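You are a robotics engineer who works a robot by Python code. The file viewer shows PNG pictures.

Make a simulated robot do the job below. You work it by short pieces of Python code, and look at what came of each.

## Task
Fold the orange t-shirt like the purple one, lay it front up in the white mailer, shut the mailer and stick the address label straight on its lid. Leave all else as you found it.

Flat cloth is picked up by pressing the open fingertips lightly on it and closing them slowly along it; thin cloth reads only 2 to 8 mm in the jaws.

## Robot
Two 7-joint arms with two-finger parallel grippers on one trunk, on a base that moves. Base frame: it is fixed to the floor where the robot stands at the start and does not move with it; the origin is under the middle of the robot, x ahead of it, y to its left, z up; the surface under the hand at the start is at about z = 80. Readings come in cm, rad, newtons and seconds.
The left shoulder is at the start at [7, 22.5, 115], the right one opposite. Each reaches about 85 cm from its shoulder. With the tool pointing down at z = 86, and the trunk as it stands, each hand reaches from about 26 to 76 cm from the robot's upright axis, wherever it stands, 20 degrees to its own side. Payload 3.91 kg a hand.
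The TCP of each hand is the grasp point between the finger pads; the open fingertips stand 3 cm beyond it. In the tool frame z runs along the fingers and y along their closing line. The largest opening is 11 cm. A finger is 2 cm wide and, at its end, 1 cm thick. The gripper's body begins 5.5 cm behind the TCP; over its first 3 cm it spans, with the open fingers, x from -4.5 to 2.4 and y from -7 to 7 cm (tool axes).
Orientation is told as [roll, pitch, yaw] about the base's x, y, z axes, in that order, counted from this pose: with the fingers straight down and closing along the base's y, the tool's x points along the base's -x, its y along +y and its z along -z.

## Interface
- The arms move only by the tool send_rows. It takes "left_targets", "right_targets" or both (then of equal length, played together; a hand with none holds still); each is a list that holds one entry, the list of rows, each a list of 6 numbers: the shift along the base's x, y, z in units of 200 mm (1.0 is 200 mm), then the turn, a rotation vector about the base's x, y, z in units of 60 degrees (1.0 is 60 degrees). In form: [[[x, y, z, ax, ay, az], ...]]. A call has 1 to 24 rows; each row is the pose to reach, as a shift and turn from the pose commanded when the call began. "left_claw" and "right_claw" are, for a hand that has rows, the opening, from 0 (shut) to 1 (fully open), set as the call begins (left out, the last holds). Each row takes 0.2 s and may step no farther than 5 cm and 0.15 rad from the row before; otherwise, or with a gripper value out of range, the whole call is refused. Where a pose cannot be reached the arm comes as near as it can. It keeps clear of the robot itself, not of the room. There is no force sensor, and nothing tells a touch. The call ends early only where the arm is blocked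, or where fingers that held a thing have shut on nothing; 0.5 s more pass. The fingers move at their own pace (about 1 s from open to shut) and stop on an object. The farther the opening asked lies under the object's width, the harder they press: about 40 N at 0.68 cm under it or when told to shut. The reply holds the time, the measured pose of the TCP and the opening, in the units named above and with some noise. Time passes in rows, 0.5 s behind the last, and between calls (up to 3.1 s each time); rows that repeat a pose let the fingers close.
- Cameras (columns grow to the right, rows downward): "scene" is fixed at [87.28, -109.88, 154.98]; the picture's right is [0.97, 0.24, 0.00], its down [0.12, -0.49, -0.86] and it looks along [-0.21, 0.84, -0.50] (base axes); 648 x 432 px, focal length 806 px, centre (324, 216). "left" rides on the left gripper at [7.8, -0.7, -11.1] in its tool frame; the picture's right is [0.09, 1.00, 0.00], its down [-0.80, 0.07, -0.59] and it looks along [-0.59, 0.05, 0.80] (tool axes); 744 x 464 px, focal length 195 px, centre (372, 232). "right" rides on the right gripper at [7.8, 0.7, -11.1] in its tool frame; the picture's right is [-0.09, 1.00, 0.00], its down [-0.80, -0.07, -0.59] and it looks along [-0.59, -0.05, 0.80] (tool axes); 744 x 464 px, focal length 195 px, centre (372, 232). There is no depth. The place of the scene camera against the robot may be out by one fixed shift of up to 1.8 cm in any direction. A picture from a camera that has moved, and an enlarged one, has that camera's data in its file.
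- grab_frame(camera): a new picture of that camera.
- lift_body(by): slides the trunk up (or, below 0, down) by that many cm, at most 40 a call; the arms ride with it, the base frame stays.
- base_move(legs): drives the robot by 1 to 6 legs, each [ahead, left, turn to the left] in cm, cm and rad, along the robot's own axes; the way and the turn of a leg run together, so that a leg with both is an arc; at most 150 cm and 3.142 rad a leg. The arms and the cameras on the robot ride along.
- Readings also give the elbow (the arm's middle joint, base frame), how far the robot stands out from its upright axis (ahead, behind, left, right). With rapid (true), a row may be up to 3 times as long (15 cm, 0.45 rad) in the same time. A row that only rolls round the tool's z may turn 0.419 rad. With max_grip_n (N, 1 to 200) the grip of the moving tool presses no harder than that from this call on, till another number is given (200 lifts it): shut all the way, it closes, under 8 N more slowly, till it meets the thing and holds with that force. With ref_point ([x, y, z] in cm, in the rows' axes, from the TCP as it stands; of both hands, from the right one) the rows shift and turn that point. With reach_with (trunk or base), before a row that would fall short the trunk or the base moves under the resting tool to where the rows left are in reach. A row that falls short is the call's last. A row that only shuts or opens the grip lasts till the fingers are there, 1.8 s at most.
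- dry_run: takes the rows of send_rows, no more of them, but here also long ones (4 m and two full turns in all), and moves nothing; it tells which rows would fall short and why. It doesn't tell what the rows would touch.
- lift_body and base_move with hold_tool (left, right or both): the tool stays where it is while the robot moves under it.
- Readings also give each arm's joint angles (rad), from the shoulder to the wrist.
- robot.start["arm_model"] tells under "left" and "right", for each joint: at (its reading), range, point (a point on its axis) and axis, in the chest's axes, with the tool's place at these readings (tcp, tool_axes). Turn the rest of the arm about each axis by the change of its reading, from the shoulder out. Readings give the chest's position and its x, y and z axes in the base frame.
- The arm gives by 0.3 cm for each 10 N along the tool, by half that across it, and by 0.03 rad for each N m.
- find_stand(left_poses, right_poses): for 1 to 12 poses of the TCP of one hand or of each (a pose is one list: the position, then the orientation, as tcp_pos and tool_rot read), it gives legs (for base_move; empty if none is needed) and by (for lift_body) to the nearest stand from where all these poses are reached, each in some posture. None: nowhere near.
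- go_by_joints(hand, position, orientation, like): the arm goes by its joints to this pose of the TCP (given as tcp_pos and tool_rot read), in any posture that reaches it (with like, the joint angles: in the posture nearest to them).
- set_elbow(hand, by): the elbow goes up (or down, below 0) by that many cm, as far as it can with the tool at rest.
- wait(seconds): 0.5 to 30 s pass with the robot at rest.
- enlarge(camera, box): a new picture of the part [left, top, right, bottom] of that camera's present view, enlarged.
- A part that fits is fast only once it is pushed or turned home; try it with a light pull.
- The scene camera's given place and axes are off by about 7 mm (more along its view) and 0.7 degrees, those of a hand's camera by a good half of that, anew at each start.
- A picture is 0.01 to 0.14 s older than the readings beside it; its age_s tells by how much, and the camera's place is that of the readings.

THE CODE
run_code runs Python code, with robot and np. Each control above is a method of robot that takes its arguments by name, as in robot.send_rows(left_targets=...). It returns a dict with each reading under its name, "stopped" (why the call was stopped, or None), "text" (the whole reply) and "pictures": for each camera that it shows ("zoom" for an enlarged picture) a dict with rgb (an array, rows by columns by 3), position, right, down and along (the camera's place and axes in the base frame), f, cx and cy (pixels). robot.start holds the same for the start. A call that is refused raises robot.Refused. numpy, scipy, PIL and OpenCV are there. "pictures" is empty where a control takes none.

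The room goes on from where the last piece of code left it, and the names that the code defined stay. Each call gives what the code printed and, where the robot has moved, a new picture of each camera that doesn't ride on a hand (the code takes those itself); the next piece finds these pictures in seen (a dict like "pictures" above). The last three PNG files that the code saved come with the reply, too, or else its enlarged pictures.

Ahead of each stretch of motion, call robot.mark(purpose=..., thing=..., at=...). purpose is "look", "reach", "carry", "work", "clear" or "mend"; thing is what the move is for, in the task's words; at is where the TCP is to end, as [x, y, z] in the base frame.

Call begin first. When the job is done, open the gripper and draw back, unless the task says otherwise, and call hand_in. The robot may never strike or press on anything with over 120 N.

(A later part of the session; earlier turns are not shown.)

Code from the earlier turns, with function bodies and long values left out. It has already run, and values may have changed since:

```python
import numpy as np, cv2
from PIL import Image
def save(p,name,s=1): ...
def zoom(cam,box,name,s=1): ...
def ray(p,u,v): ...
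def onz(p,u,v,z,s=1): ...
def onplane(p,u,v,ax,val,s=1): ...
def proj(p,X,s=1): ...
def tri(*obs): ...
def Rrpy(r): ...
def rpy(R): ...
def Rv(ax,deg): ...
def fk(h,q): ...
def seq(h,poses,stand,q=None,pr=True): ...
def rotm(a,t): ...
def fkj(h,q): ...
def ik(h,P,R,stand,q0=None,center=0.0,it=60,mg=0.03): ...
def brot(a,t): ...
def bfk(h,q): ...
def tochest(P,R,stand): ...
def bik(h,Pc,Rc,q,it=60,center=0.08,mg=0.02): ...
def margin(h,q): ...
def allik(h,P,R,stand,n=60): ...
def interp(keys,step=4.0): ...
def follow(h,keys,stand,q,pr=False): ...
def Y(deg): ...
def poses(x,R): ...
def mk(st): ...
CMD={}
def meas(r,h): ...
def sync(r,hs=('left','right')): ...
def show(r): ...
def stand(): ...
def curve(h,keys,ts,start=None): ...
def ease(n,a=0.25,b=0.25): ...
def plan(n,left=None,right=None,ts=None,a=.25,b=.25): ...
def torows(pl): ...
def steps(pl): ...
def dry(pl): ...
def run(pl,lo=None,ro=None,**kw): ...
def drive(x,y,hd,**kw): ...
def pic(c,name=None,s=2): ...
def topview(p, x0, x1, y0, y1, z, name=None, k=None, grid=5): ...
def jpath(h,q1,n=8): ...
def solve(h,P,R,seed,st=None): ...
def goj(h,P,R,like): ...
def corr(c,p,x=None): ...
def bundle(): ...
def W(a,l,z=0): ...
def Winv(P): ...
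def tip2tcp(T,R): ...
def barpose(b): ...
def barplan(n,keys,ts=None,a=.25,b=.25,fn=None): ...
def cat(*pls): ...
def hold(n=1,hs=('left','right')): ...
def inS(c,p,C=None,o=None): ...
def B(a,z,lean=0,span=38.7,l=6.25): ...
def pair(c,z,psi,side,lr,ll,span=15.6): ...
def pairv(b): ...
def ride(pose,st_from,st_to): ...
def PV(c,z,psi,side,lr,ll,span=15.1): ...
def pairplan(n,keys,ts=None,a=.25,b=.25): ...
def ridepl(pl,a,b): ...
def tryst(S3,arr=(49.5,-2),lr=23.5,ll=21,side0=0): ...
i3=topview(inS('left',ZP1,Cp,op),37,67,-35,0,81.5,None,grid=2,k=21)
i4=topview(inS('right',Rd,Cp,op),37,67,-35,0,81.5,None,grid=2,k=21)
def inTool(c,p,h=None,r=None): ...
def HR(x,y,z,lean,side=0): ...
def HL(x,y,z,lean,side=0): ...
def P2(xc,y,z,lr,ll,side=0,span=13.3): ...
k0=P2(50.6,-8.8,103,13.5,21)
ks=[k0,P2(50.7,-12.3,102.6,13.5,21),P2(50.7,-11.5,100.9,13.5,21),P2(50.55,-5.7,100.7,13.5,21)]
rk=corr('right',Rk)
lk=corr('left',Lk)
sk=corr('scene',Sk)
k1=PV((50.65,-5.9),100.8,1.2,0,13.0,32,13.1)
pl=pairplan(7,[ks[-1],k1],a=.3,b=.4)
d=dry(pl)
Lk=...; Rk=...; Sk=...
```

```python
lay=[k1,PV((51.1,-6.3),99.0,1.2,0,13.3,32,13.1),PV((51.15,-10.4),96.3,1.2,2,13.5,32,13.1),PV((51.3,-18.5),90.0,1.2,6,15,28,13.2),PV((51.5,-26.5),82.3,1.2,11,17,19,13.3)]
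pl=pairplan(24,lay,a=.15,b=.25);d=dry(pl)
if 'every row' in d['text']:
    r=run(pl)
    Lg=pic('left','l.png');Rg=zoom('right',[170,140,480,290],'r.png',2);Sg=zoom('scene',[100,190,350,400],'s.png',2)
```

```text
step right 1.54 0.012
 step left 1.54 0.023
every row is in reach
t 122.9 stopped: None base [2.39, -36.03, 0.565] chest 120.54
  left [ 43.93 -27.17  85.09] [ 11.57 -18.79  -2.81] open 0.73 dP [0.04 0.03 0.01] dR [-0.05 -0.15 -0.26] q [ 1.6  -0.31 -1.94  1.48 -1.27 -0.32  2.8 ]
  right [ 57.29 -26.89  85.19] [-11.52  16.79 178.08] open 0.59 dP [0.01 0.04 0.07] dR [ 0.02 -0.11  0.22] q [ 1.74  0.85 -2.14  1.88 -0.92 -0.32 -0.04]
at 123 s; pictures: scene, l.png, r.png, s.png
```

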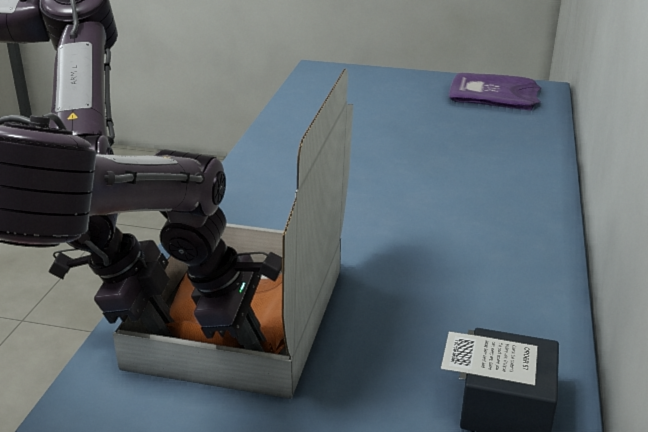

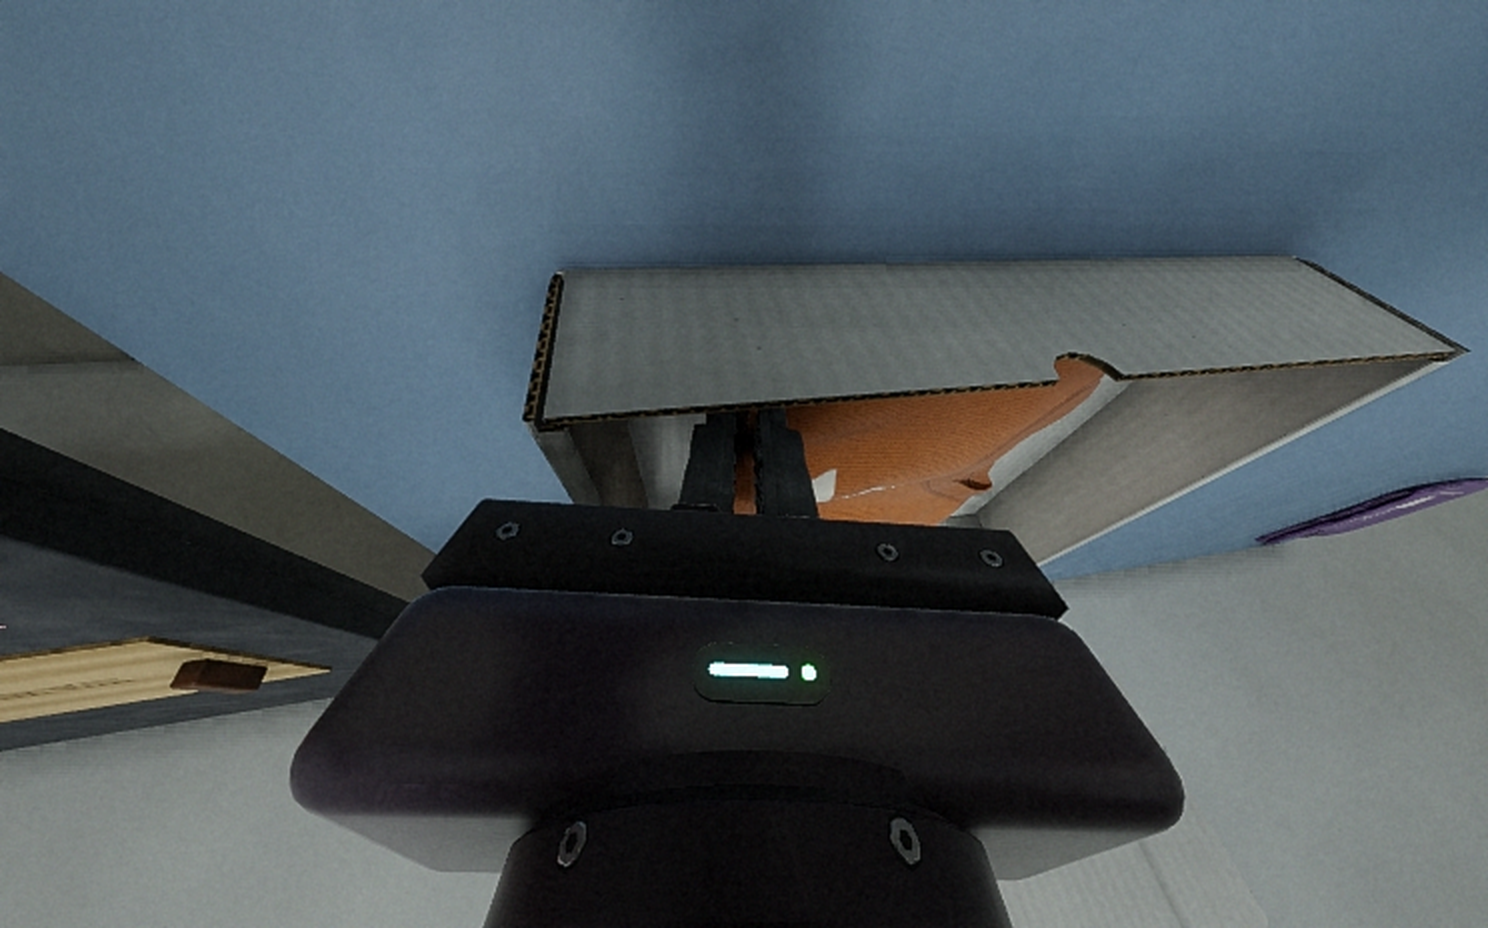

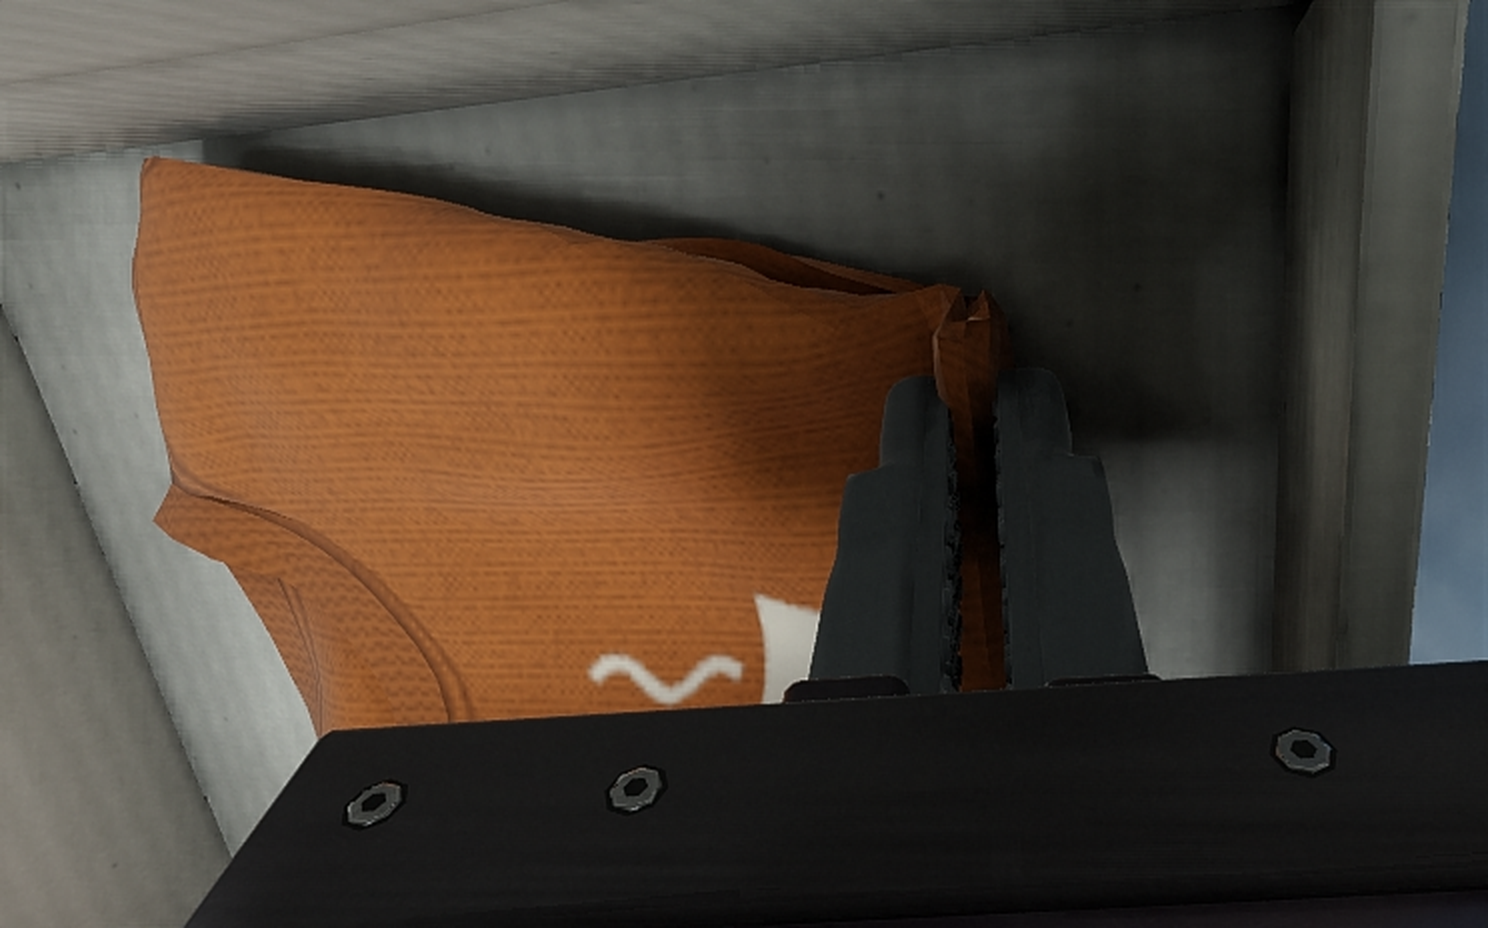

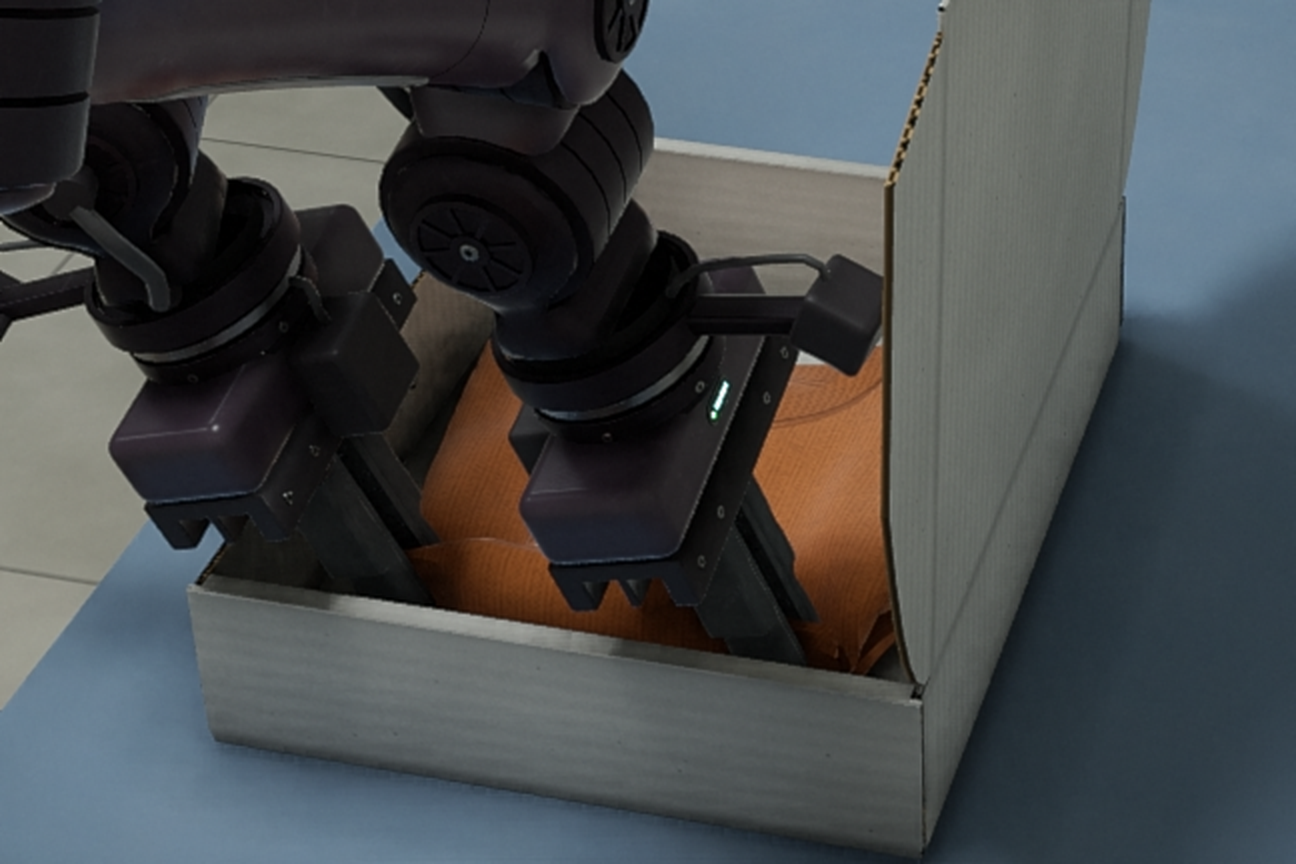

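```python
out=[lay[-1],PV((50.9,-27.4),86,1.2,10,18,19,13.4),PV((50.3,-25.5),92,1.2,5,21,17,15),PV((50,-18),101,1.2,0,23.5,12,18)]
pl=pairplan(14,out,a=.2,b=.3);d=dry(pl)
if 'every row' in d['text']:
    robot.mark(purpose='clear',thing='orange t-shirt',at=[float(v) for v in pl['left'][-1][0]])
    r=run(hold(1),lo=2.6,ro=2.6)
    r=run(pl,lo=3.2,ro=3.2)
    Lh=zoom('left',[250,70,510,270],'l.png',2);Rh=zoom('right',[240,120,520,290],'r.png',2);Sh=zoom('scene',[100,200,330,390],'s.png',2)
```

```text
step right 1.97 0.035
 step left 2.01 0.032
every row is in reach
t 123.6 stopped: None base [2.39, -36.04, 0.565] chest 120.54
  left [ 43.92 -27.18  85.13] [ 11.57 -18.68  -2.81] open 2.62 dP [0.03 0.02 0.05] dR [-0.04 -0.04 -0.26] q [ 1.6  -0.31 -1.94  1.48 -1.27 -0.32  2.8 ]
  right [ 57.23 -26.96  85.19] [-11.52  16.73 178.08] open 2.59 dP [-0.05 -0.03  0.07] dR [ 0.02 -0.05  0.22] q [ 1.74  0.85 -2.14  1.89 -0.92 -0.32 -0.04]
t 126.9 stopped: None base [2.39, -36.03, 0.565] chest 120.48
  left [ 40.38 -18.18 104.  ] [  0.11 -11.97   1.09] open 3.22 dP [0.   0.02 0.07] dR [ 0.11  0.03 -0.09] q [ 2.08  0.17 -1.76  1.87 -1.24  0.26  2.76]
  right [ 57.81 -17.84 103.82] [  -0.4    23.32 -178.82] open 3.18 dP [ 0.01 -0.    0.07] dR [0.36 0.19 0.14] q [ 2.18  0.38 -2.12  1.69 -1.29  0.11  0.19]
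at 127 s; pictures: scene, l.png, r.png, s.png
```

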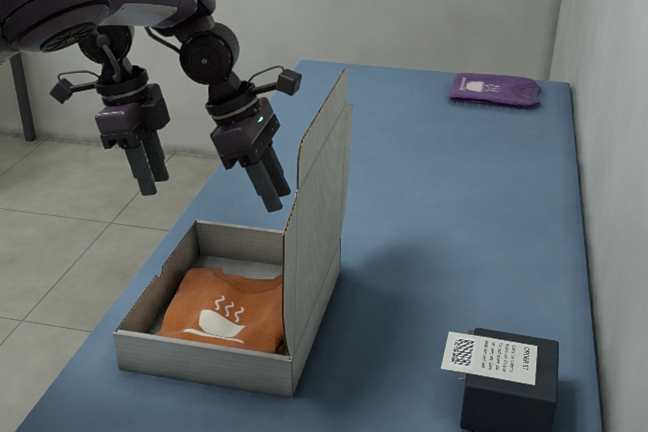

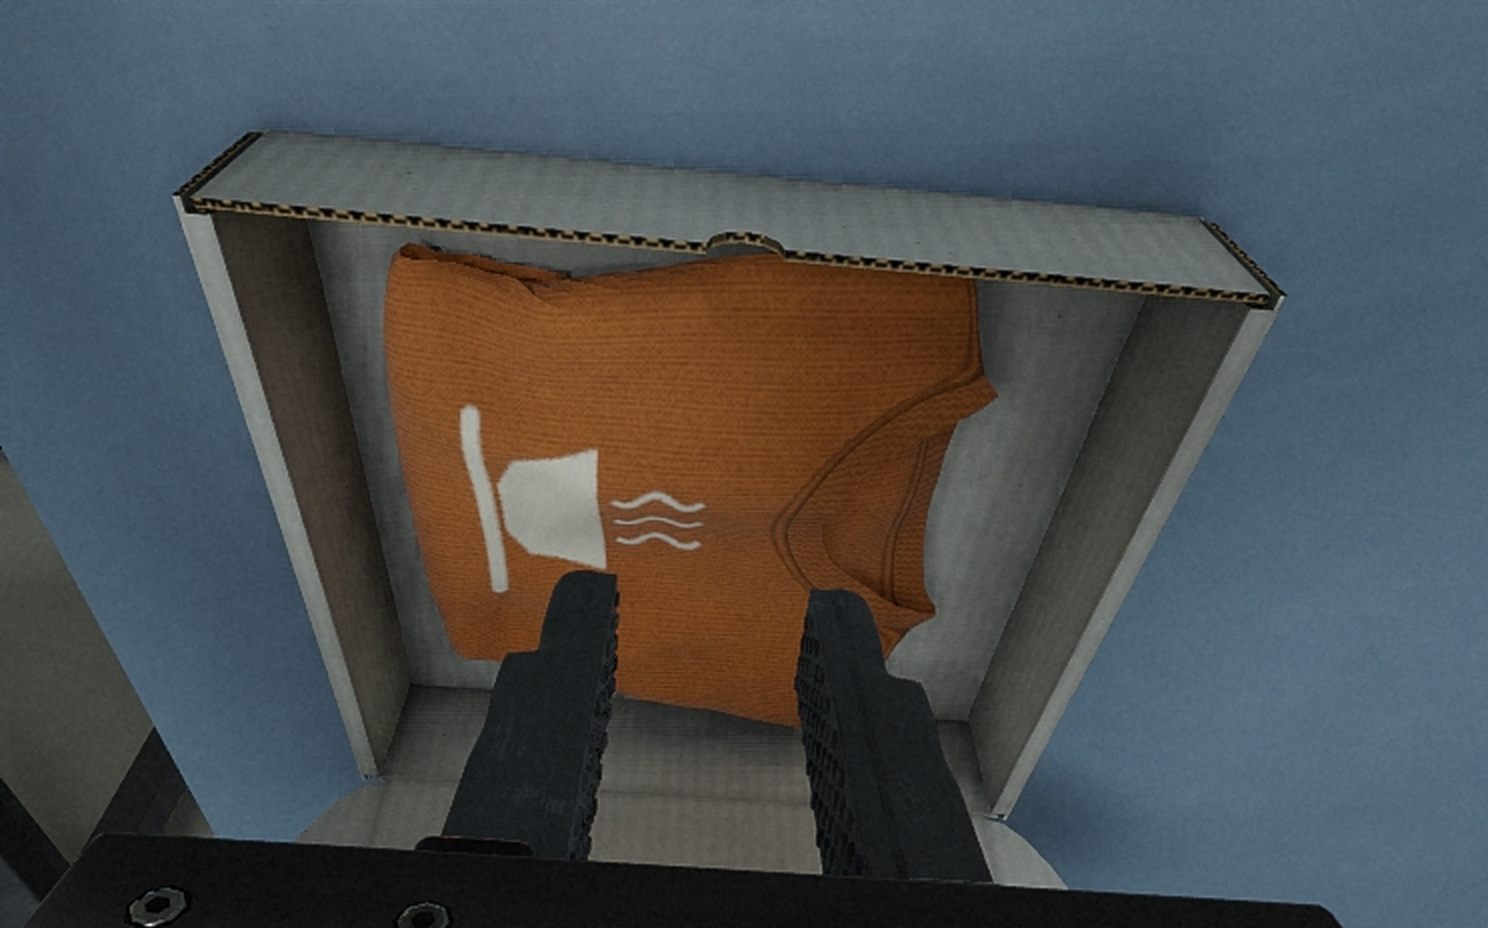

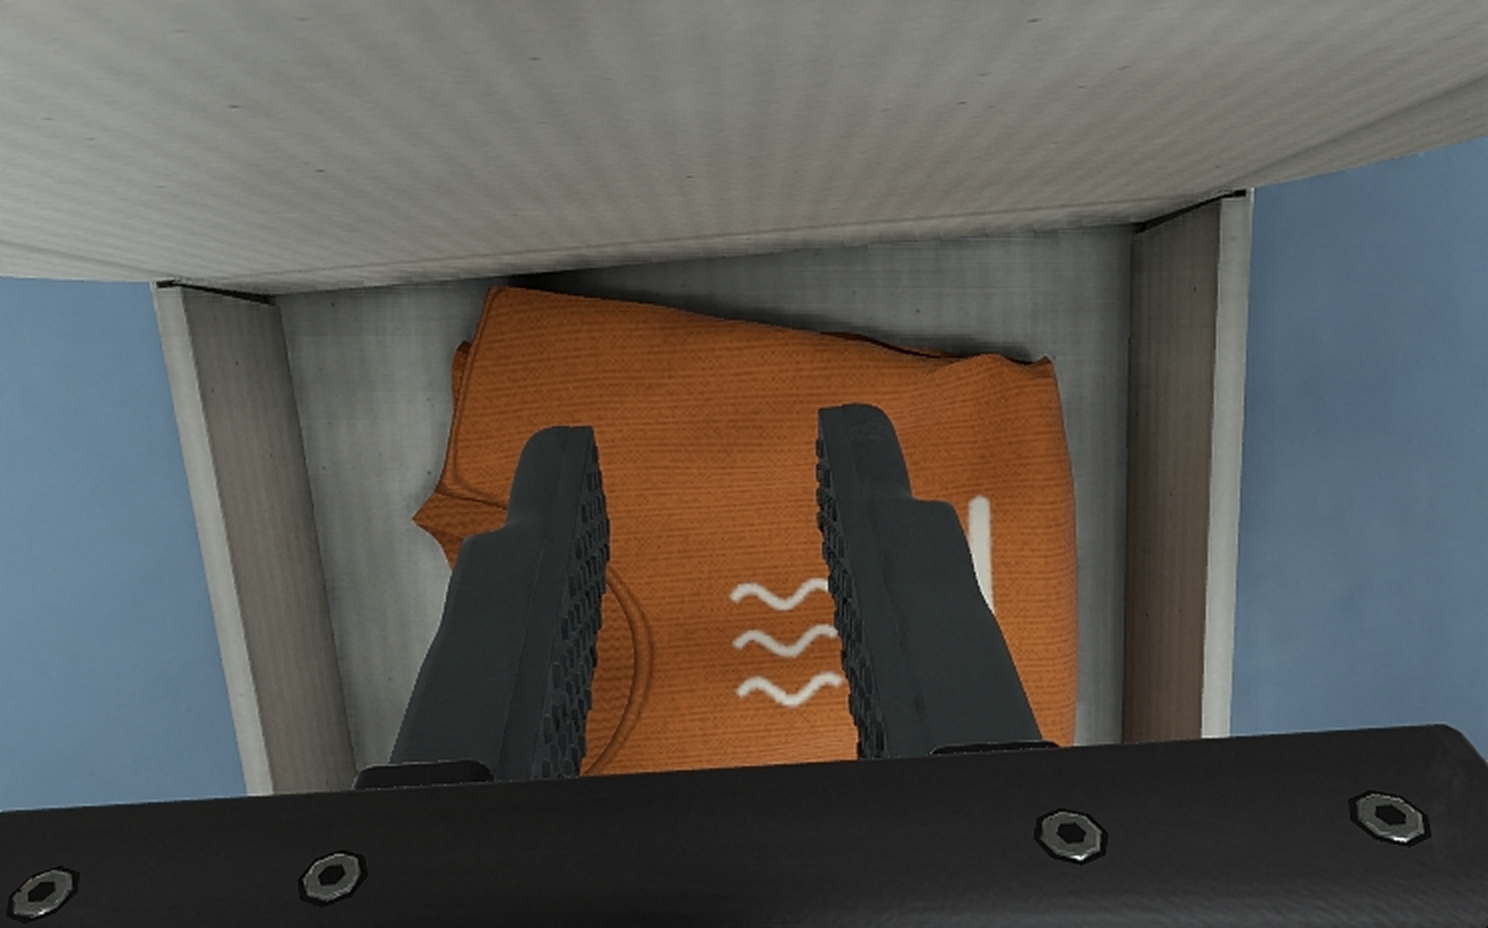

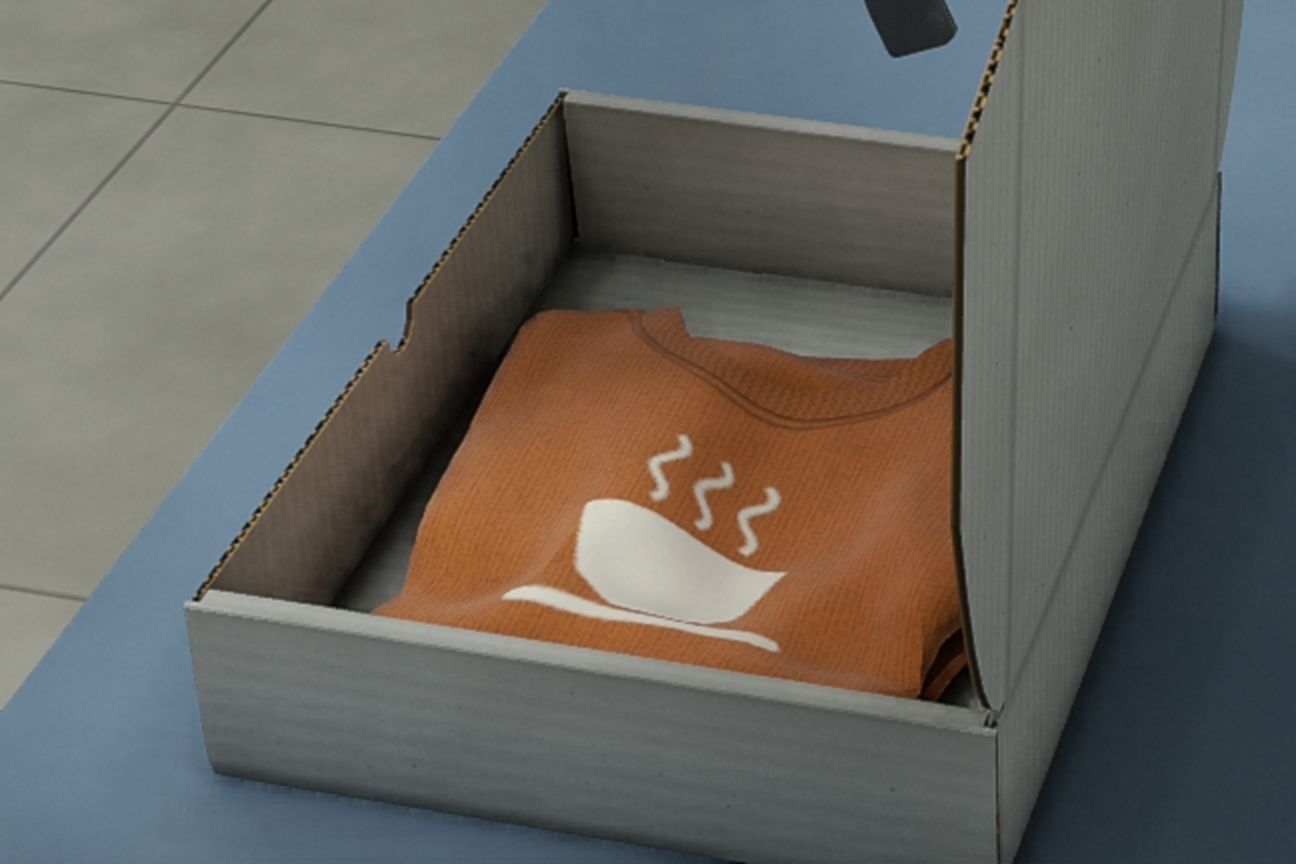

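```python
lh=corr('left',Lh);rh=corr('right',Rh);sh=corr('scene',Sh);rg=corr('right',Rg)
print('collar N',tri((lh,997,396,2),(sh,679,307,2)))
print('collar S',tri((lh,935,612,2),(rh,413,519,2)))
print('shoulder N',[onz(sh,524,322,z,2) for z in(82,82.5,83,83.5)],[onz(lh,976,280,z,2) for z in(82,83)],tri((lh,976,283,2),(sh,545,311,2)))
print('shoulder S',tri((rh,490,288,2),(rg,147,158,2)))
print('hem S',onz(rh,460,345,81,2))
print('fold S',tri((lh,457,657,2),(rh,1053,362,2)),'fold N',onz(lh,400,250,82,2))
print('cupN',tri((lh,597,450,2),(sh,585,503,2)),'cupS',tri((sh,784,572,2),(lh,606,569,2)))
i1=topview(lh,37,67,-35,0,82.5,None,grid=2,k=21);i2=topview(rh,37,67,-35,0,82.5,None,grid=2,k=21)
Image.fromarray(np.vstack([np.hstack([i1,i2]),np.hstack([i3,i4])])).save('a.png')
Zs=zoom('scene',[150,250,230,330],'b.png',2)
Zs2=zoom('left',[395,130,475,200],'c.png',2)
```

```text
collar N (array([45.48, -7.34, 81.54]), [0.0, 0.0])
collar S (array([55.85, -6.64, 81.31]), [0.04, 0.04])
shoulder N [array([ 40.83, -10.26,  82.  ]), array([ 41.15, -10.95,  82.5 ]), array([ 41.47, -11.63,  83.  ]), array([ 41.79, -12.31,  83.5 ])] [array([41.45, -9.54, 82.  ]), array([41.09, -9.85, 83.  ])] (array([41.42, -9.62, 82.19]), [0.06, 0.06])
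shoulder S (array([ 63.41, -10.39,  82.18]), [0.02, 0.02])
hem S [61.69 -8.91 81.  ]
fold S (array([ 60.08, -28.41,  82.4 ]), [0.06, 0.06]) fold N [ 42.48 -28.4   82.  ]
cupN (array([ 47.84, -21.82,  83.84]), [0.04, 0.04]) cupS (array([ 54.35, -21.55,  82.19]), [0.06, 0.06])
at 127 s; pictures: a.png, b.png, c.png
```

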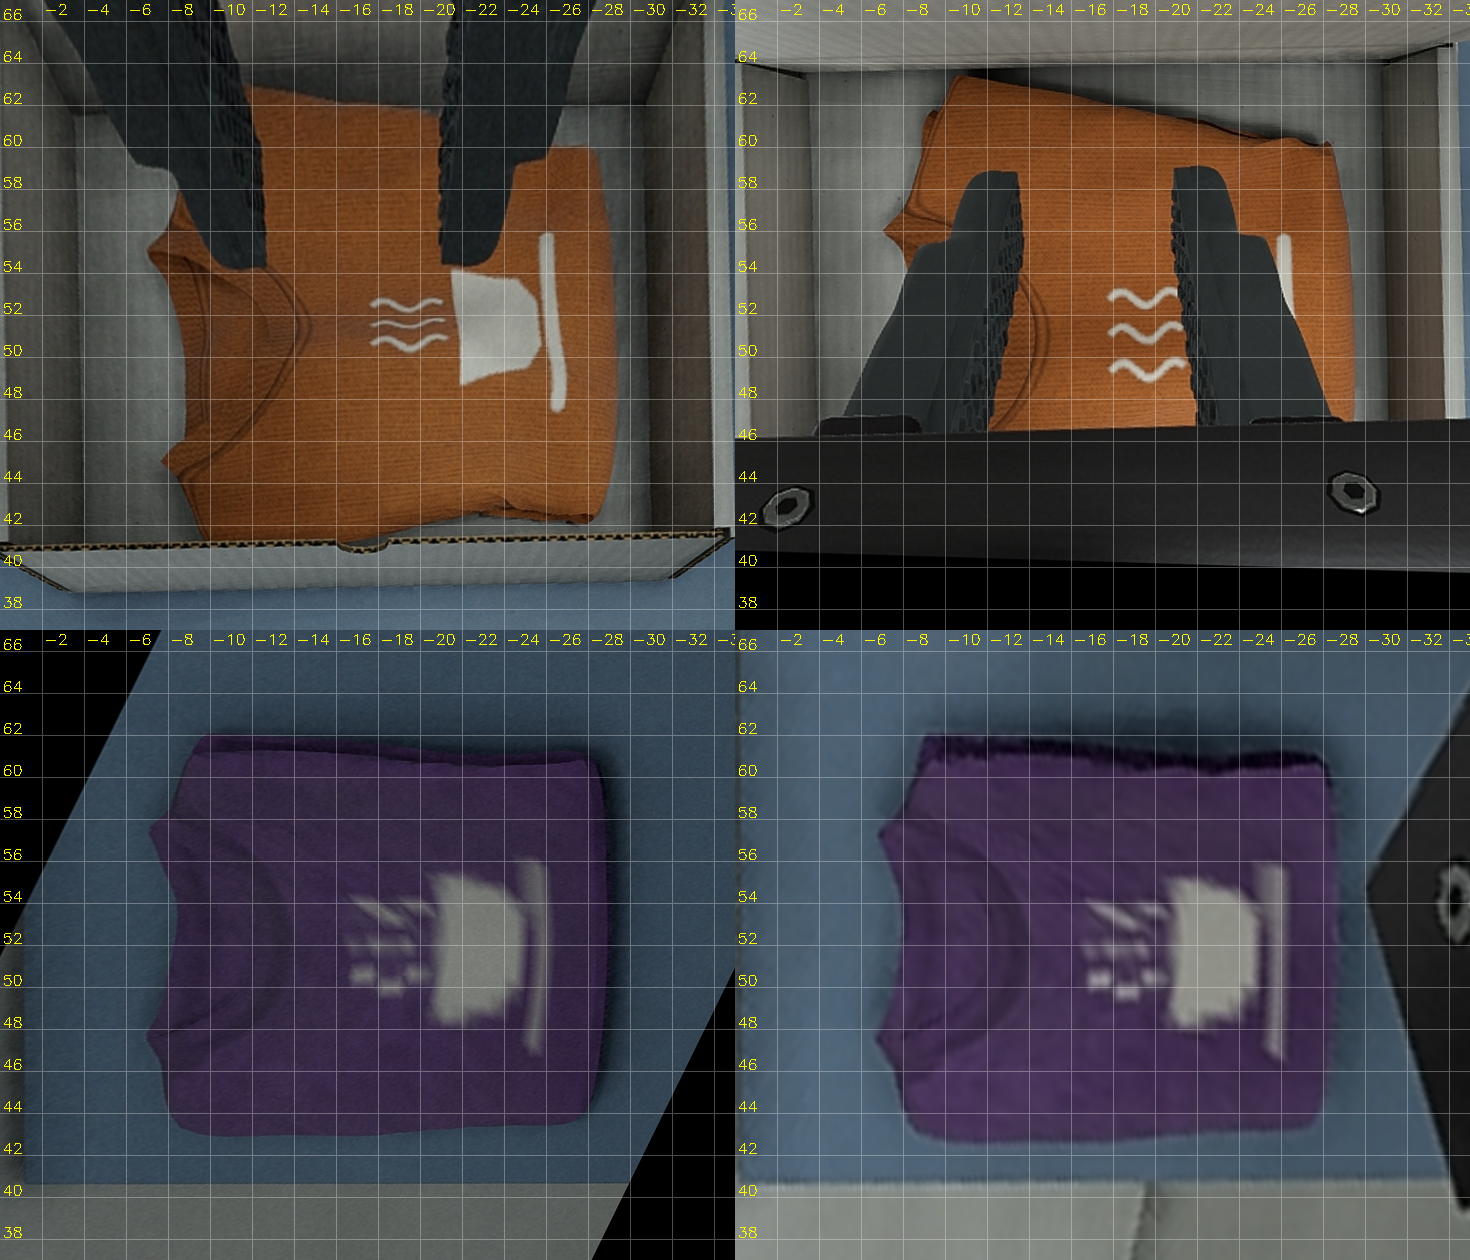

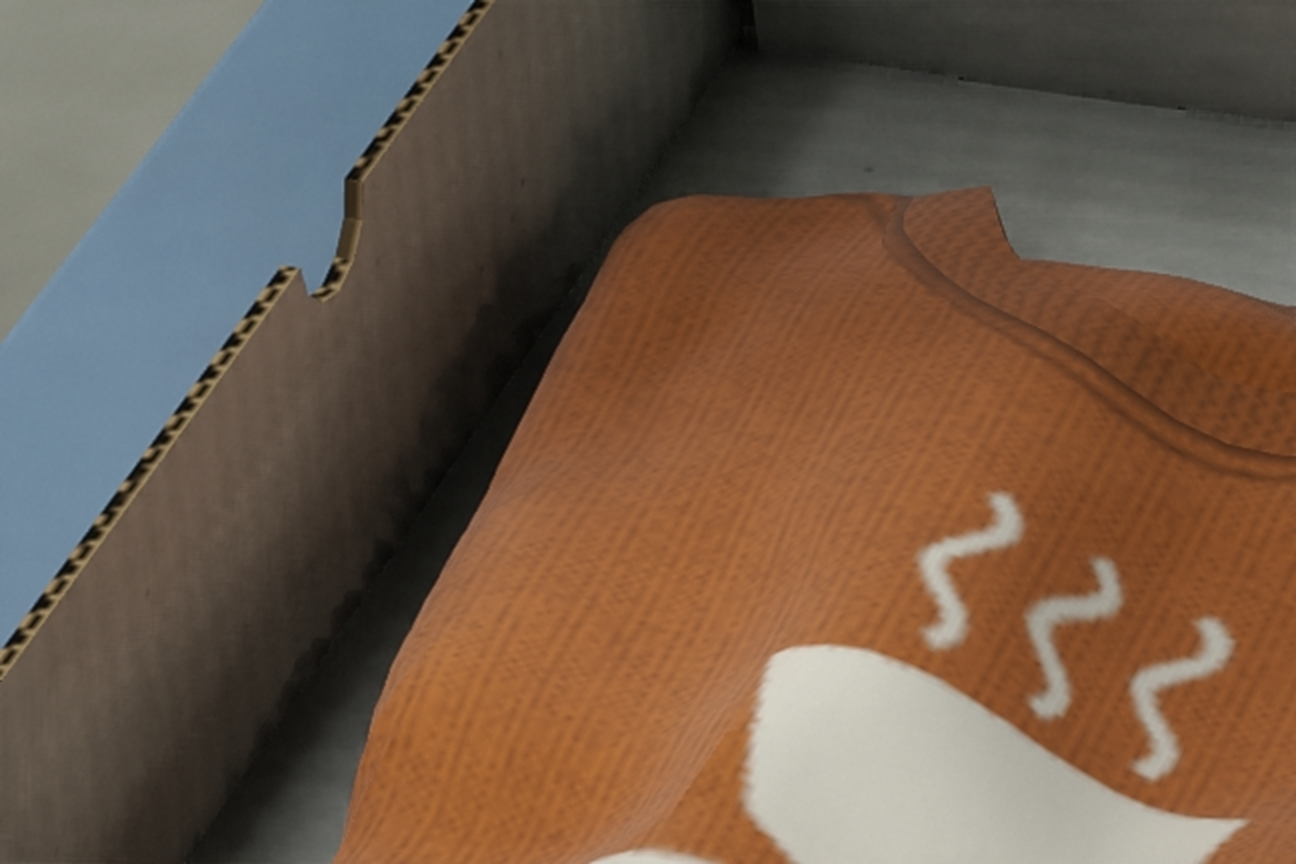

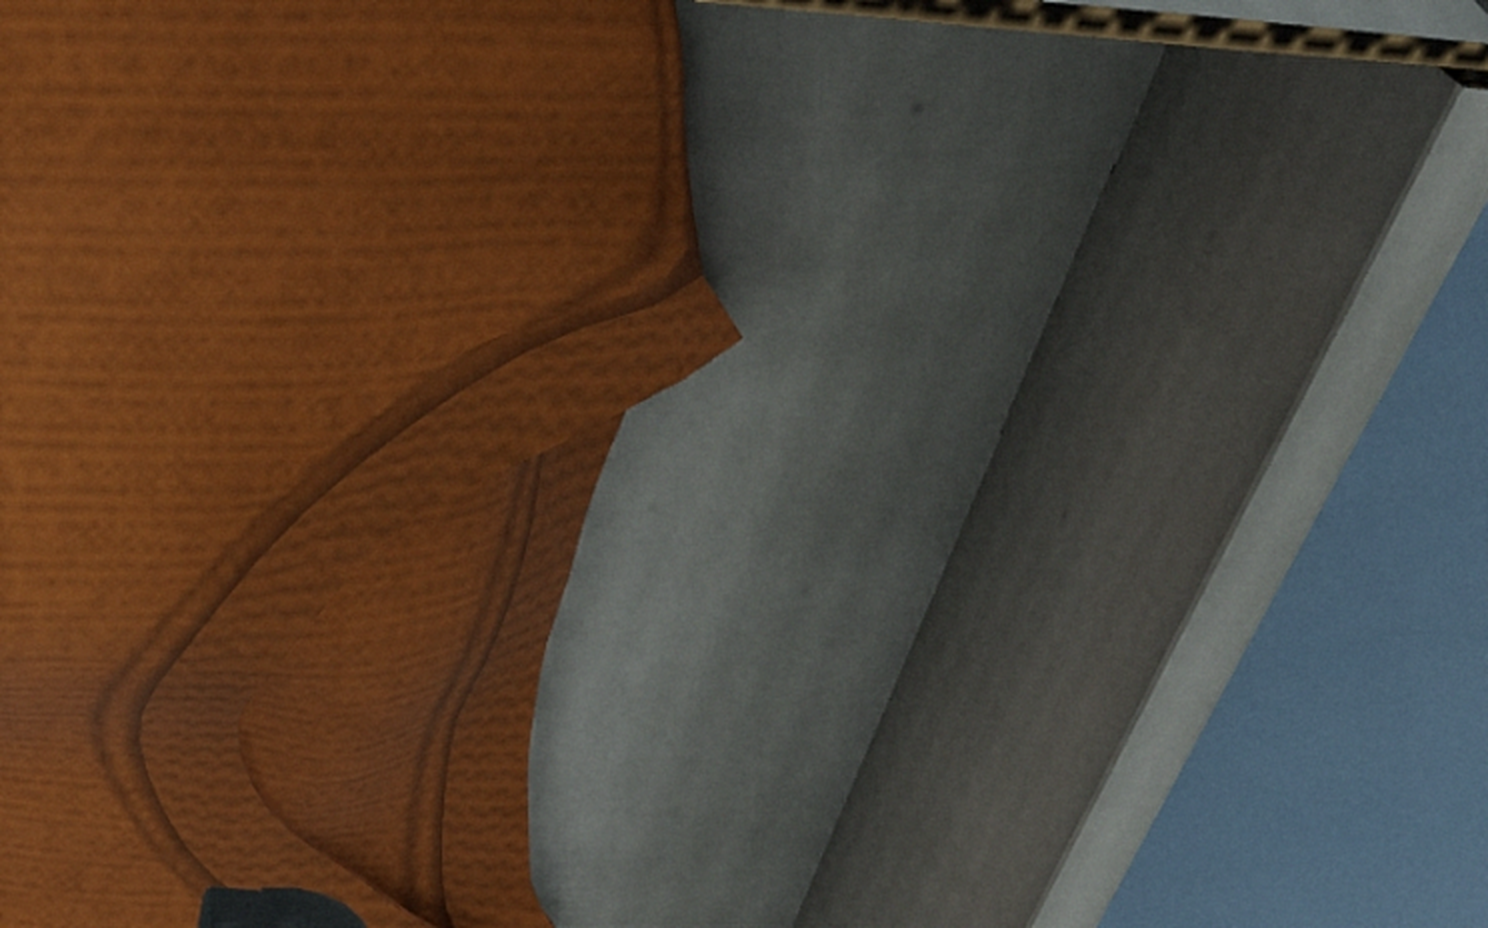

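```python
def PP(y,z,side,lr=14.5,ll=18,xr=57.2,xl=44.6,dy=-0.3):
    sh=-(y+9)*0.021
    return {'right':HR(xr+sh,y,z,lr,side),'left':HL(xl+sh,y+dy,z,ll,side)}
def kp(n,ks,**kw): return plan(n,left=[k['left'] for k in ks],right=[k['right'] for k in ks],**kw)
def chain(*segs):
    sv=dict(CMD);o=[]
    for n,ks in segs:
        p=kp(n,ks,a=0,b=0);o.append(p)
        for h in p:CMD[h]=p[h][-1]
    CMD.update(sv);return cat(*o)
dn_=[PP(-10,90,-5,18,16,57,43.5),PP(-9.1,80.7,-6.5)]
cl_=[PP(-11.1,80.85,-4)]
up_=[PP(-12.4,84.5,-3),PP(-19,93,0),PP(-25,99,0),PP(-26.5,100.5,0)]
ly_=[PP(-26.3,98.6,0),PP(-22.5,96,-2),PP(-16,89,-6),PP(-10.6,81.9,-12)]
print(robot.dry_run(**torows(chain((4,dn_),(1,cl_),(7,up_),(7,ly_),(2,[PP(-8.5,88,-8)]))))['text'])
```

```text
every row is in reach
at 127 s; pictures: scene
```

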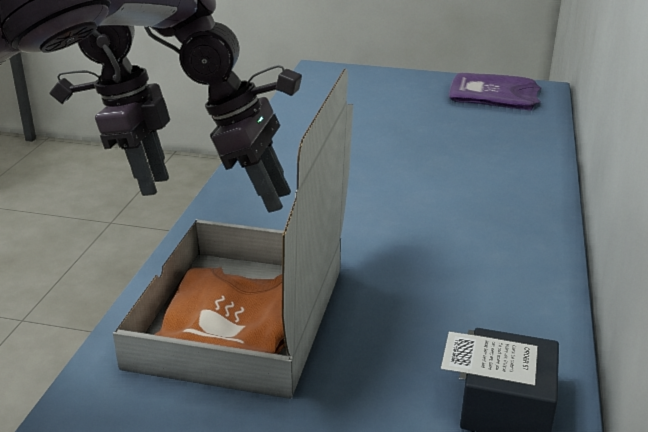

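```python
robot.mark(purpose='mend',thing='orange t-shirt, shoulders that spread',at=[float(v) for v in dn_[-1]['left'][0]])
pl=kp(14,dn_,a=.2,b=.5);steps(pl)
r=run(pl,lo=5.2,ro=5.2)
Ri=zoom('right',[230,100,514,280],'r.png',2);Li=zoom('left',[230,100,514,280],'l.png',2);Si=zoom('scene',[130,210,330,350],'s.png',2)
```

```text
step left 2.37 0.018
 step right 2.34 0.021
t 130.2 stopped: None base [2.39, -36.04, 0.565] chest 120.43
  left [43.66 -8.96 83.75] [ -6.82 -17.99   3.09] open 5.21 dP [-0.01  0.14  0.22] dR [ 0.02 -0.11 -0.21] q [ 1.68  0.35 -2.09  1.7  -0.77 -0.11  2.37]
  right [56.37 -8.63 83.82] [   6.7    14.38 -177.27] open 5.21 dP [-0.07  0.16  0.23] dR [ 0.01  0.02 -0.15] q [ 1.66 -0.09 -2.25  0.97 -1.16  0.2   0.07]
at 130 s; pictures: scene, r.png, l.png, s.png
```

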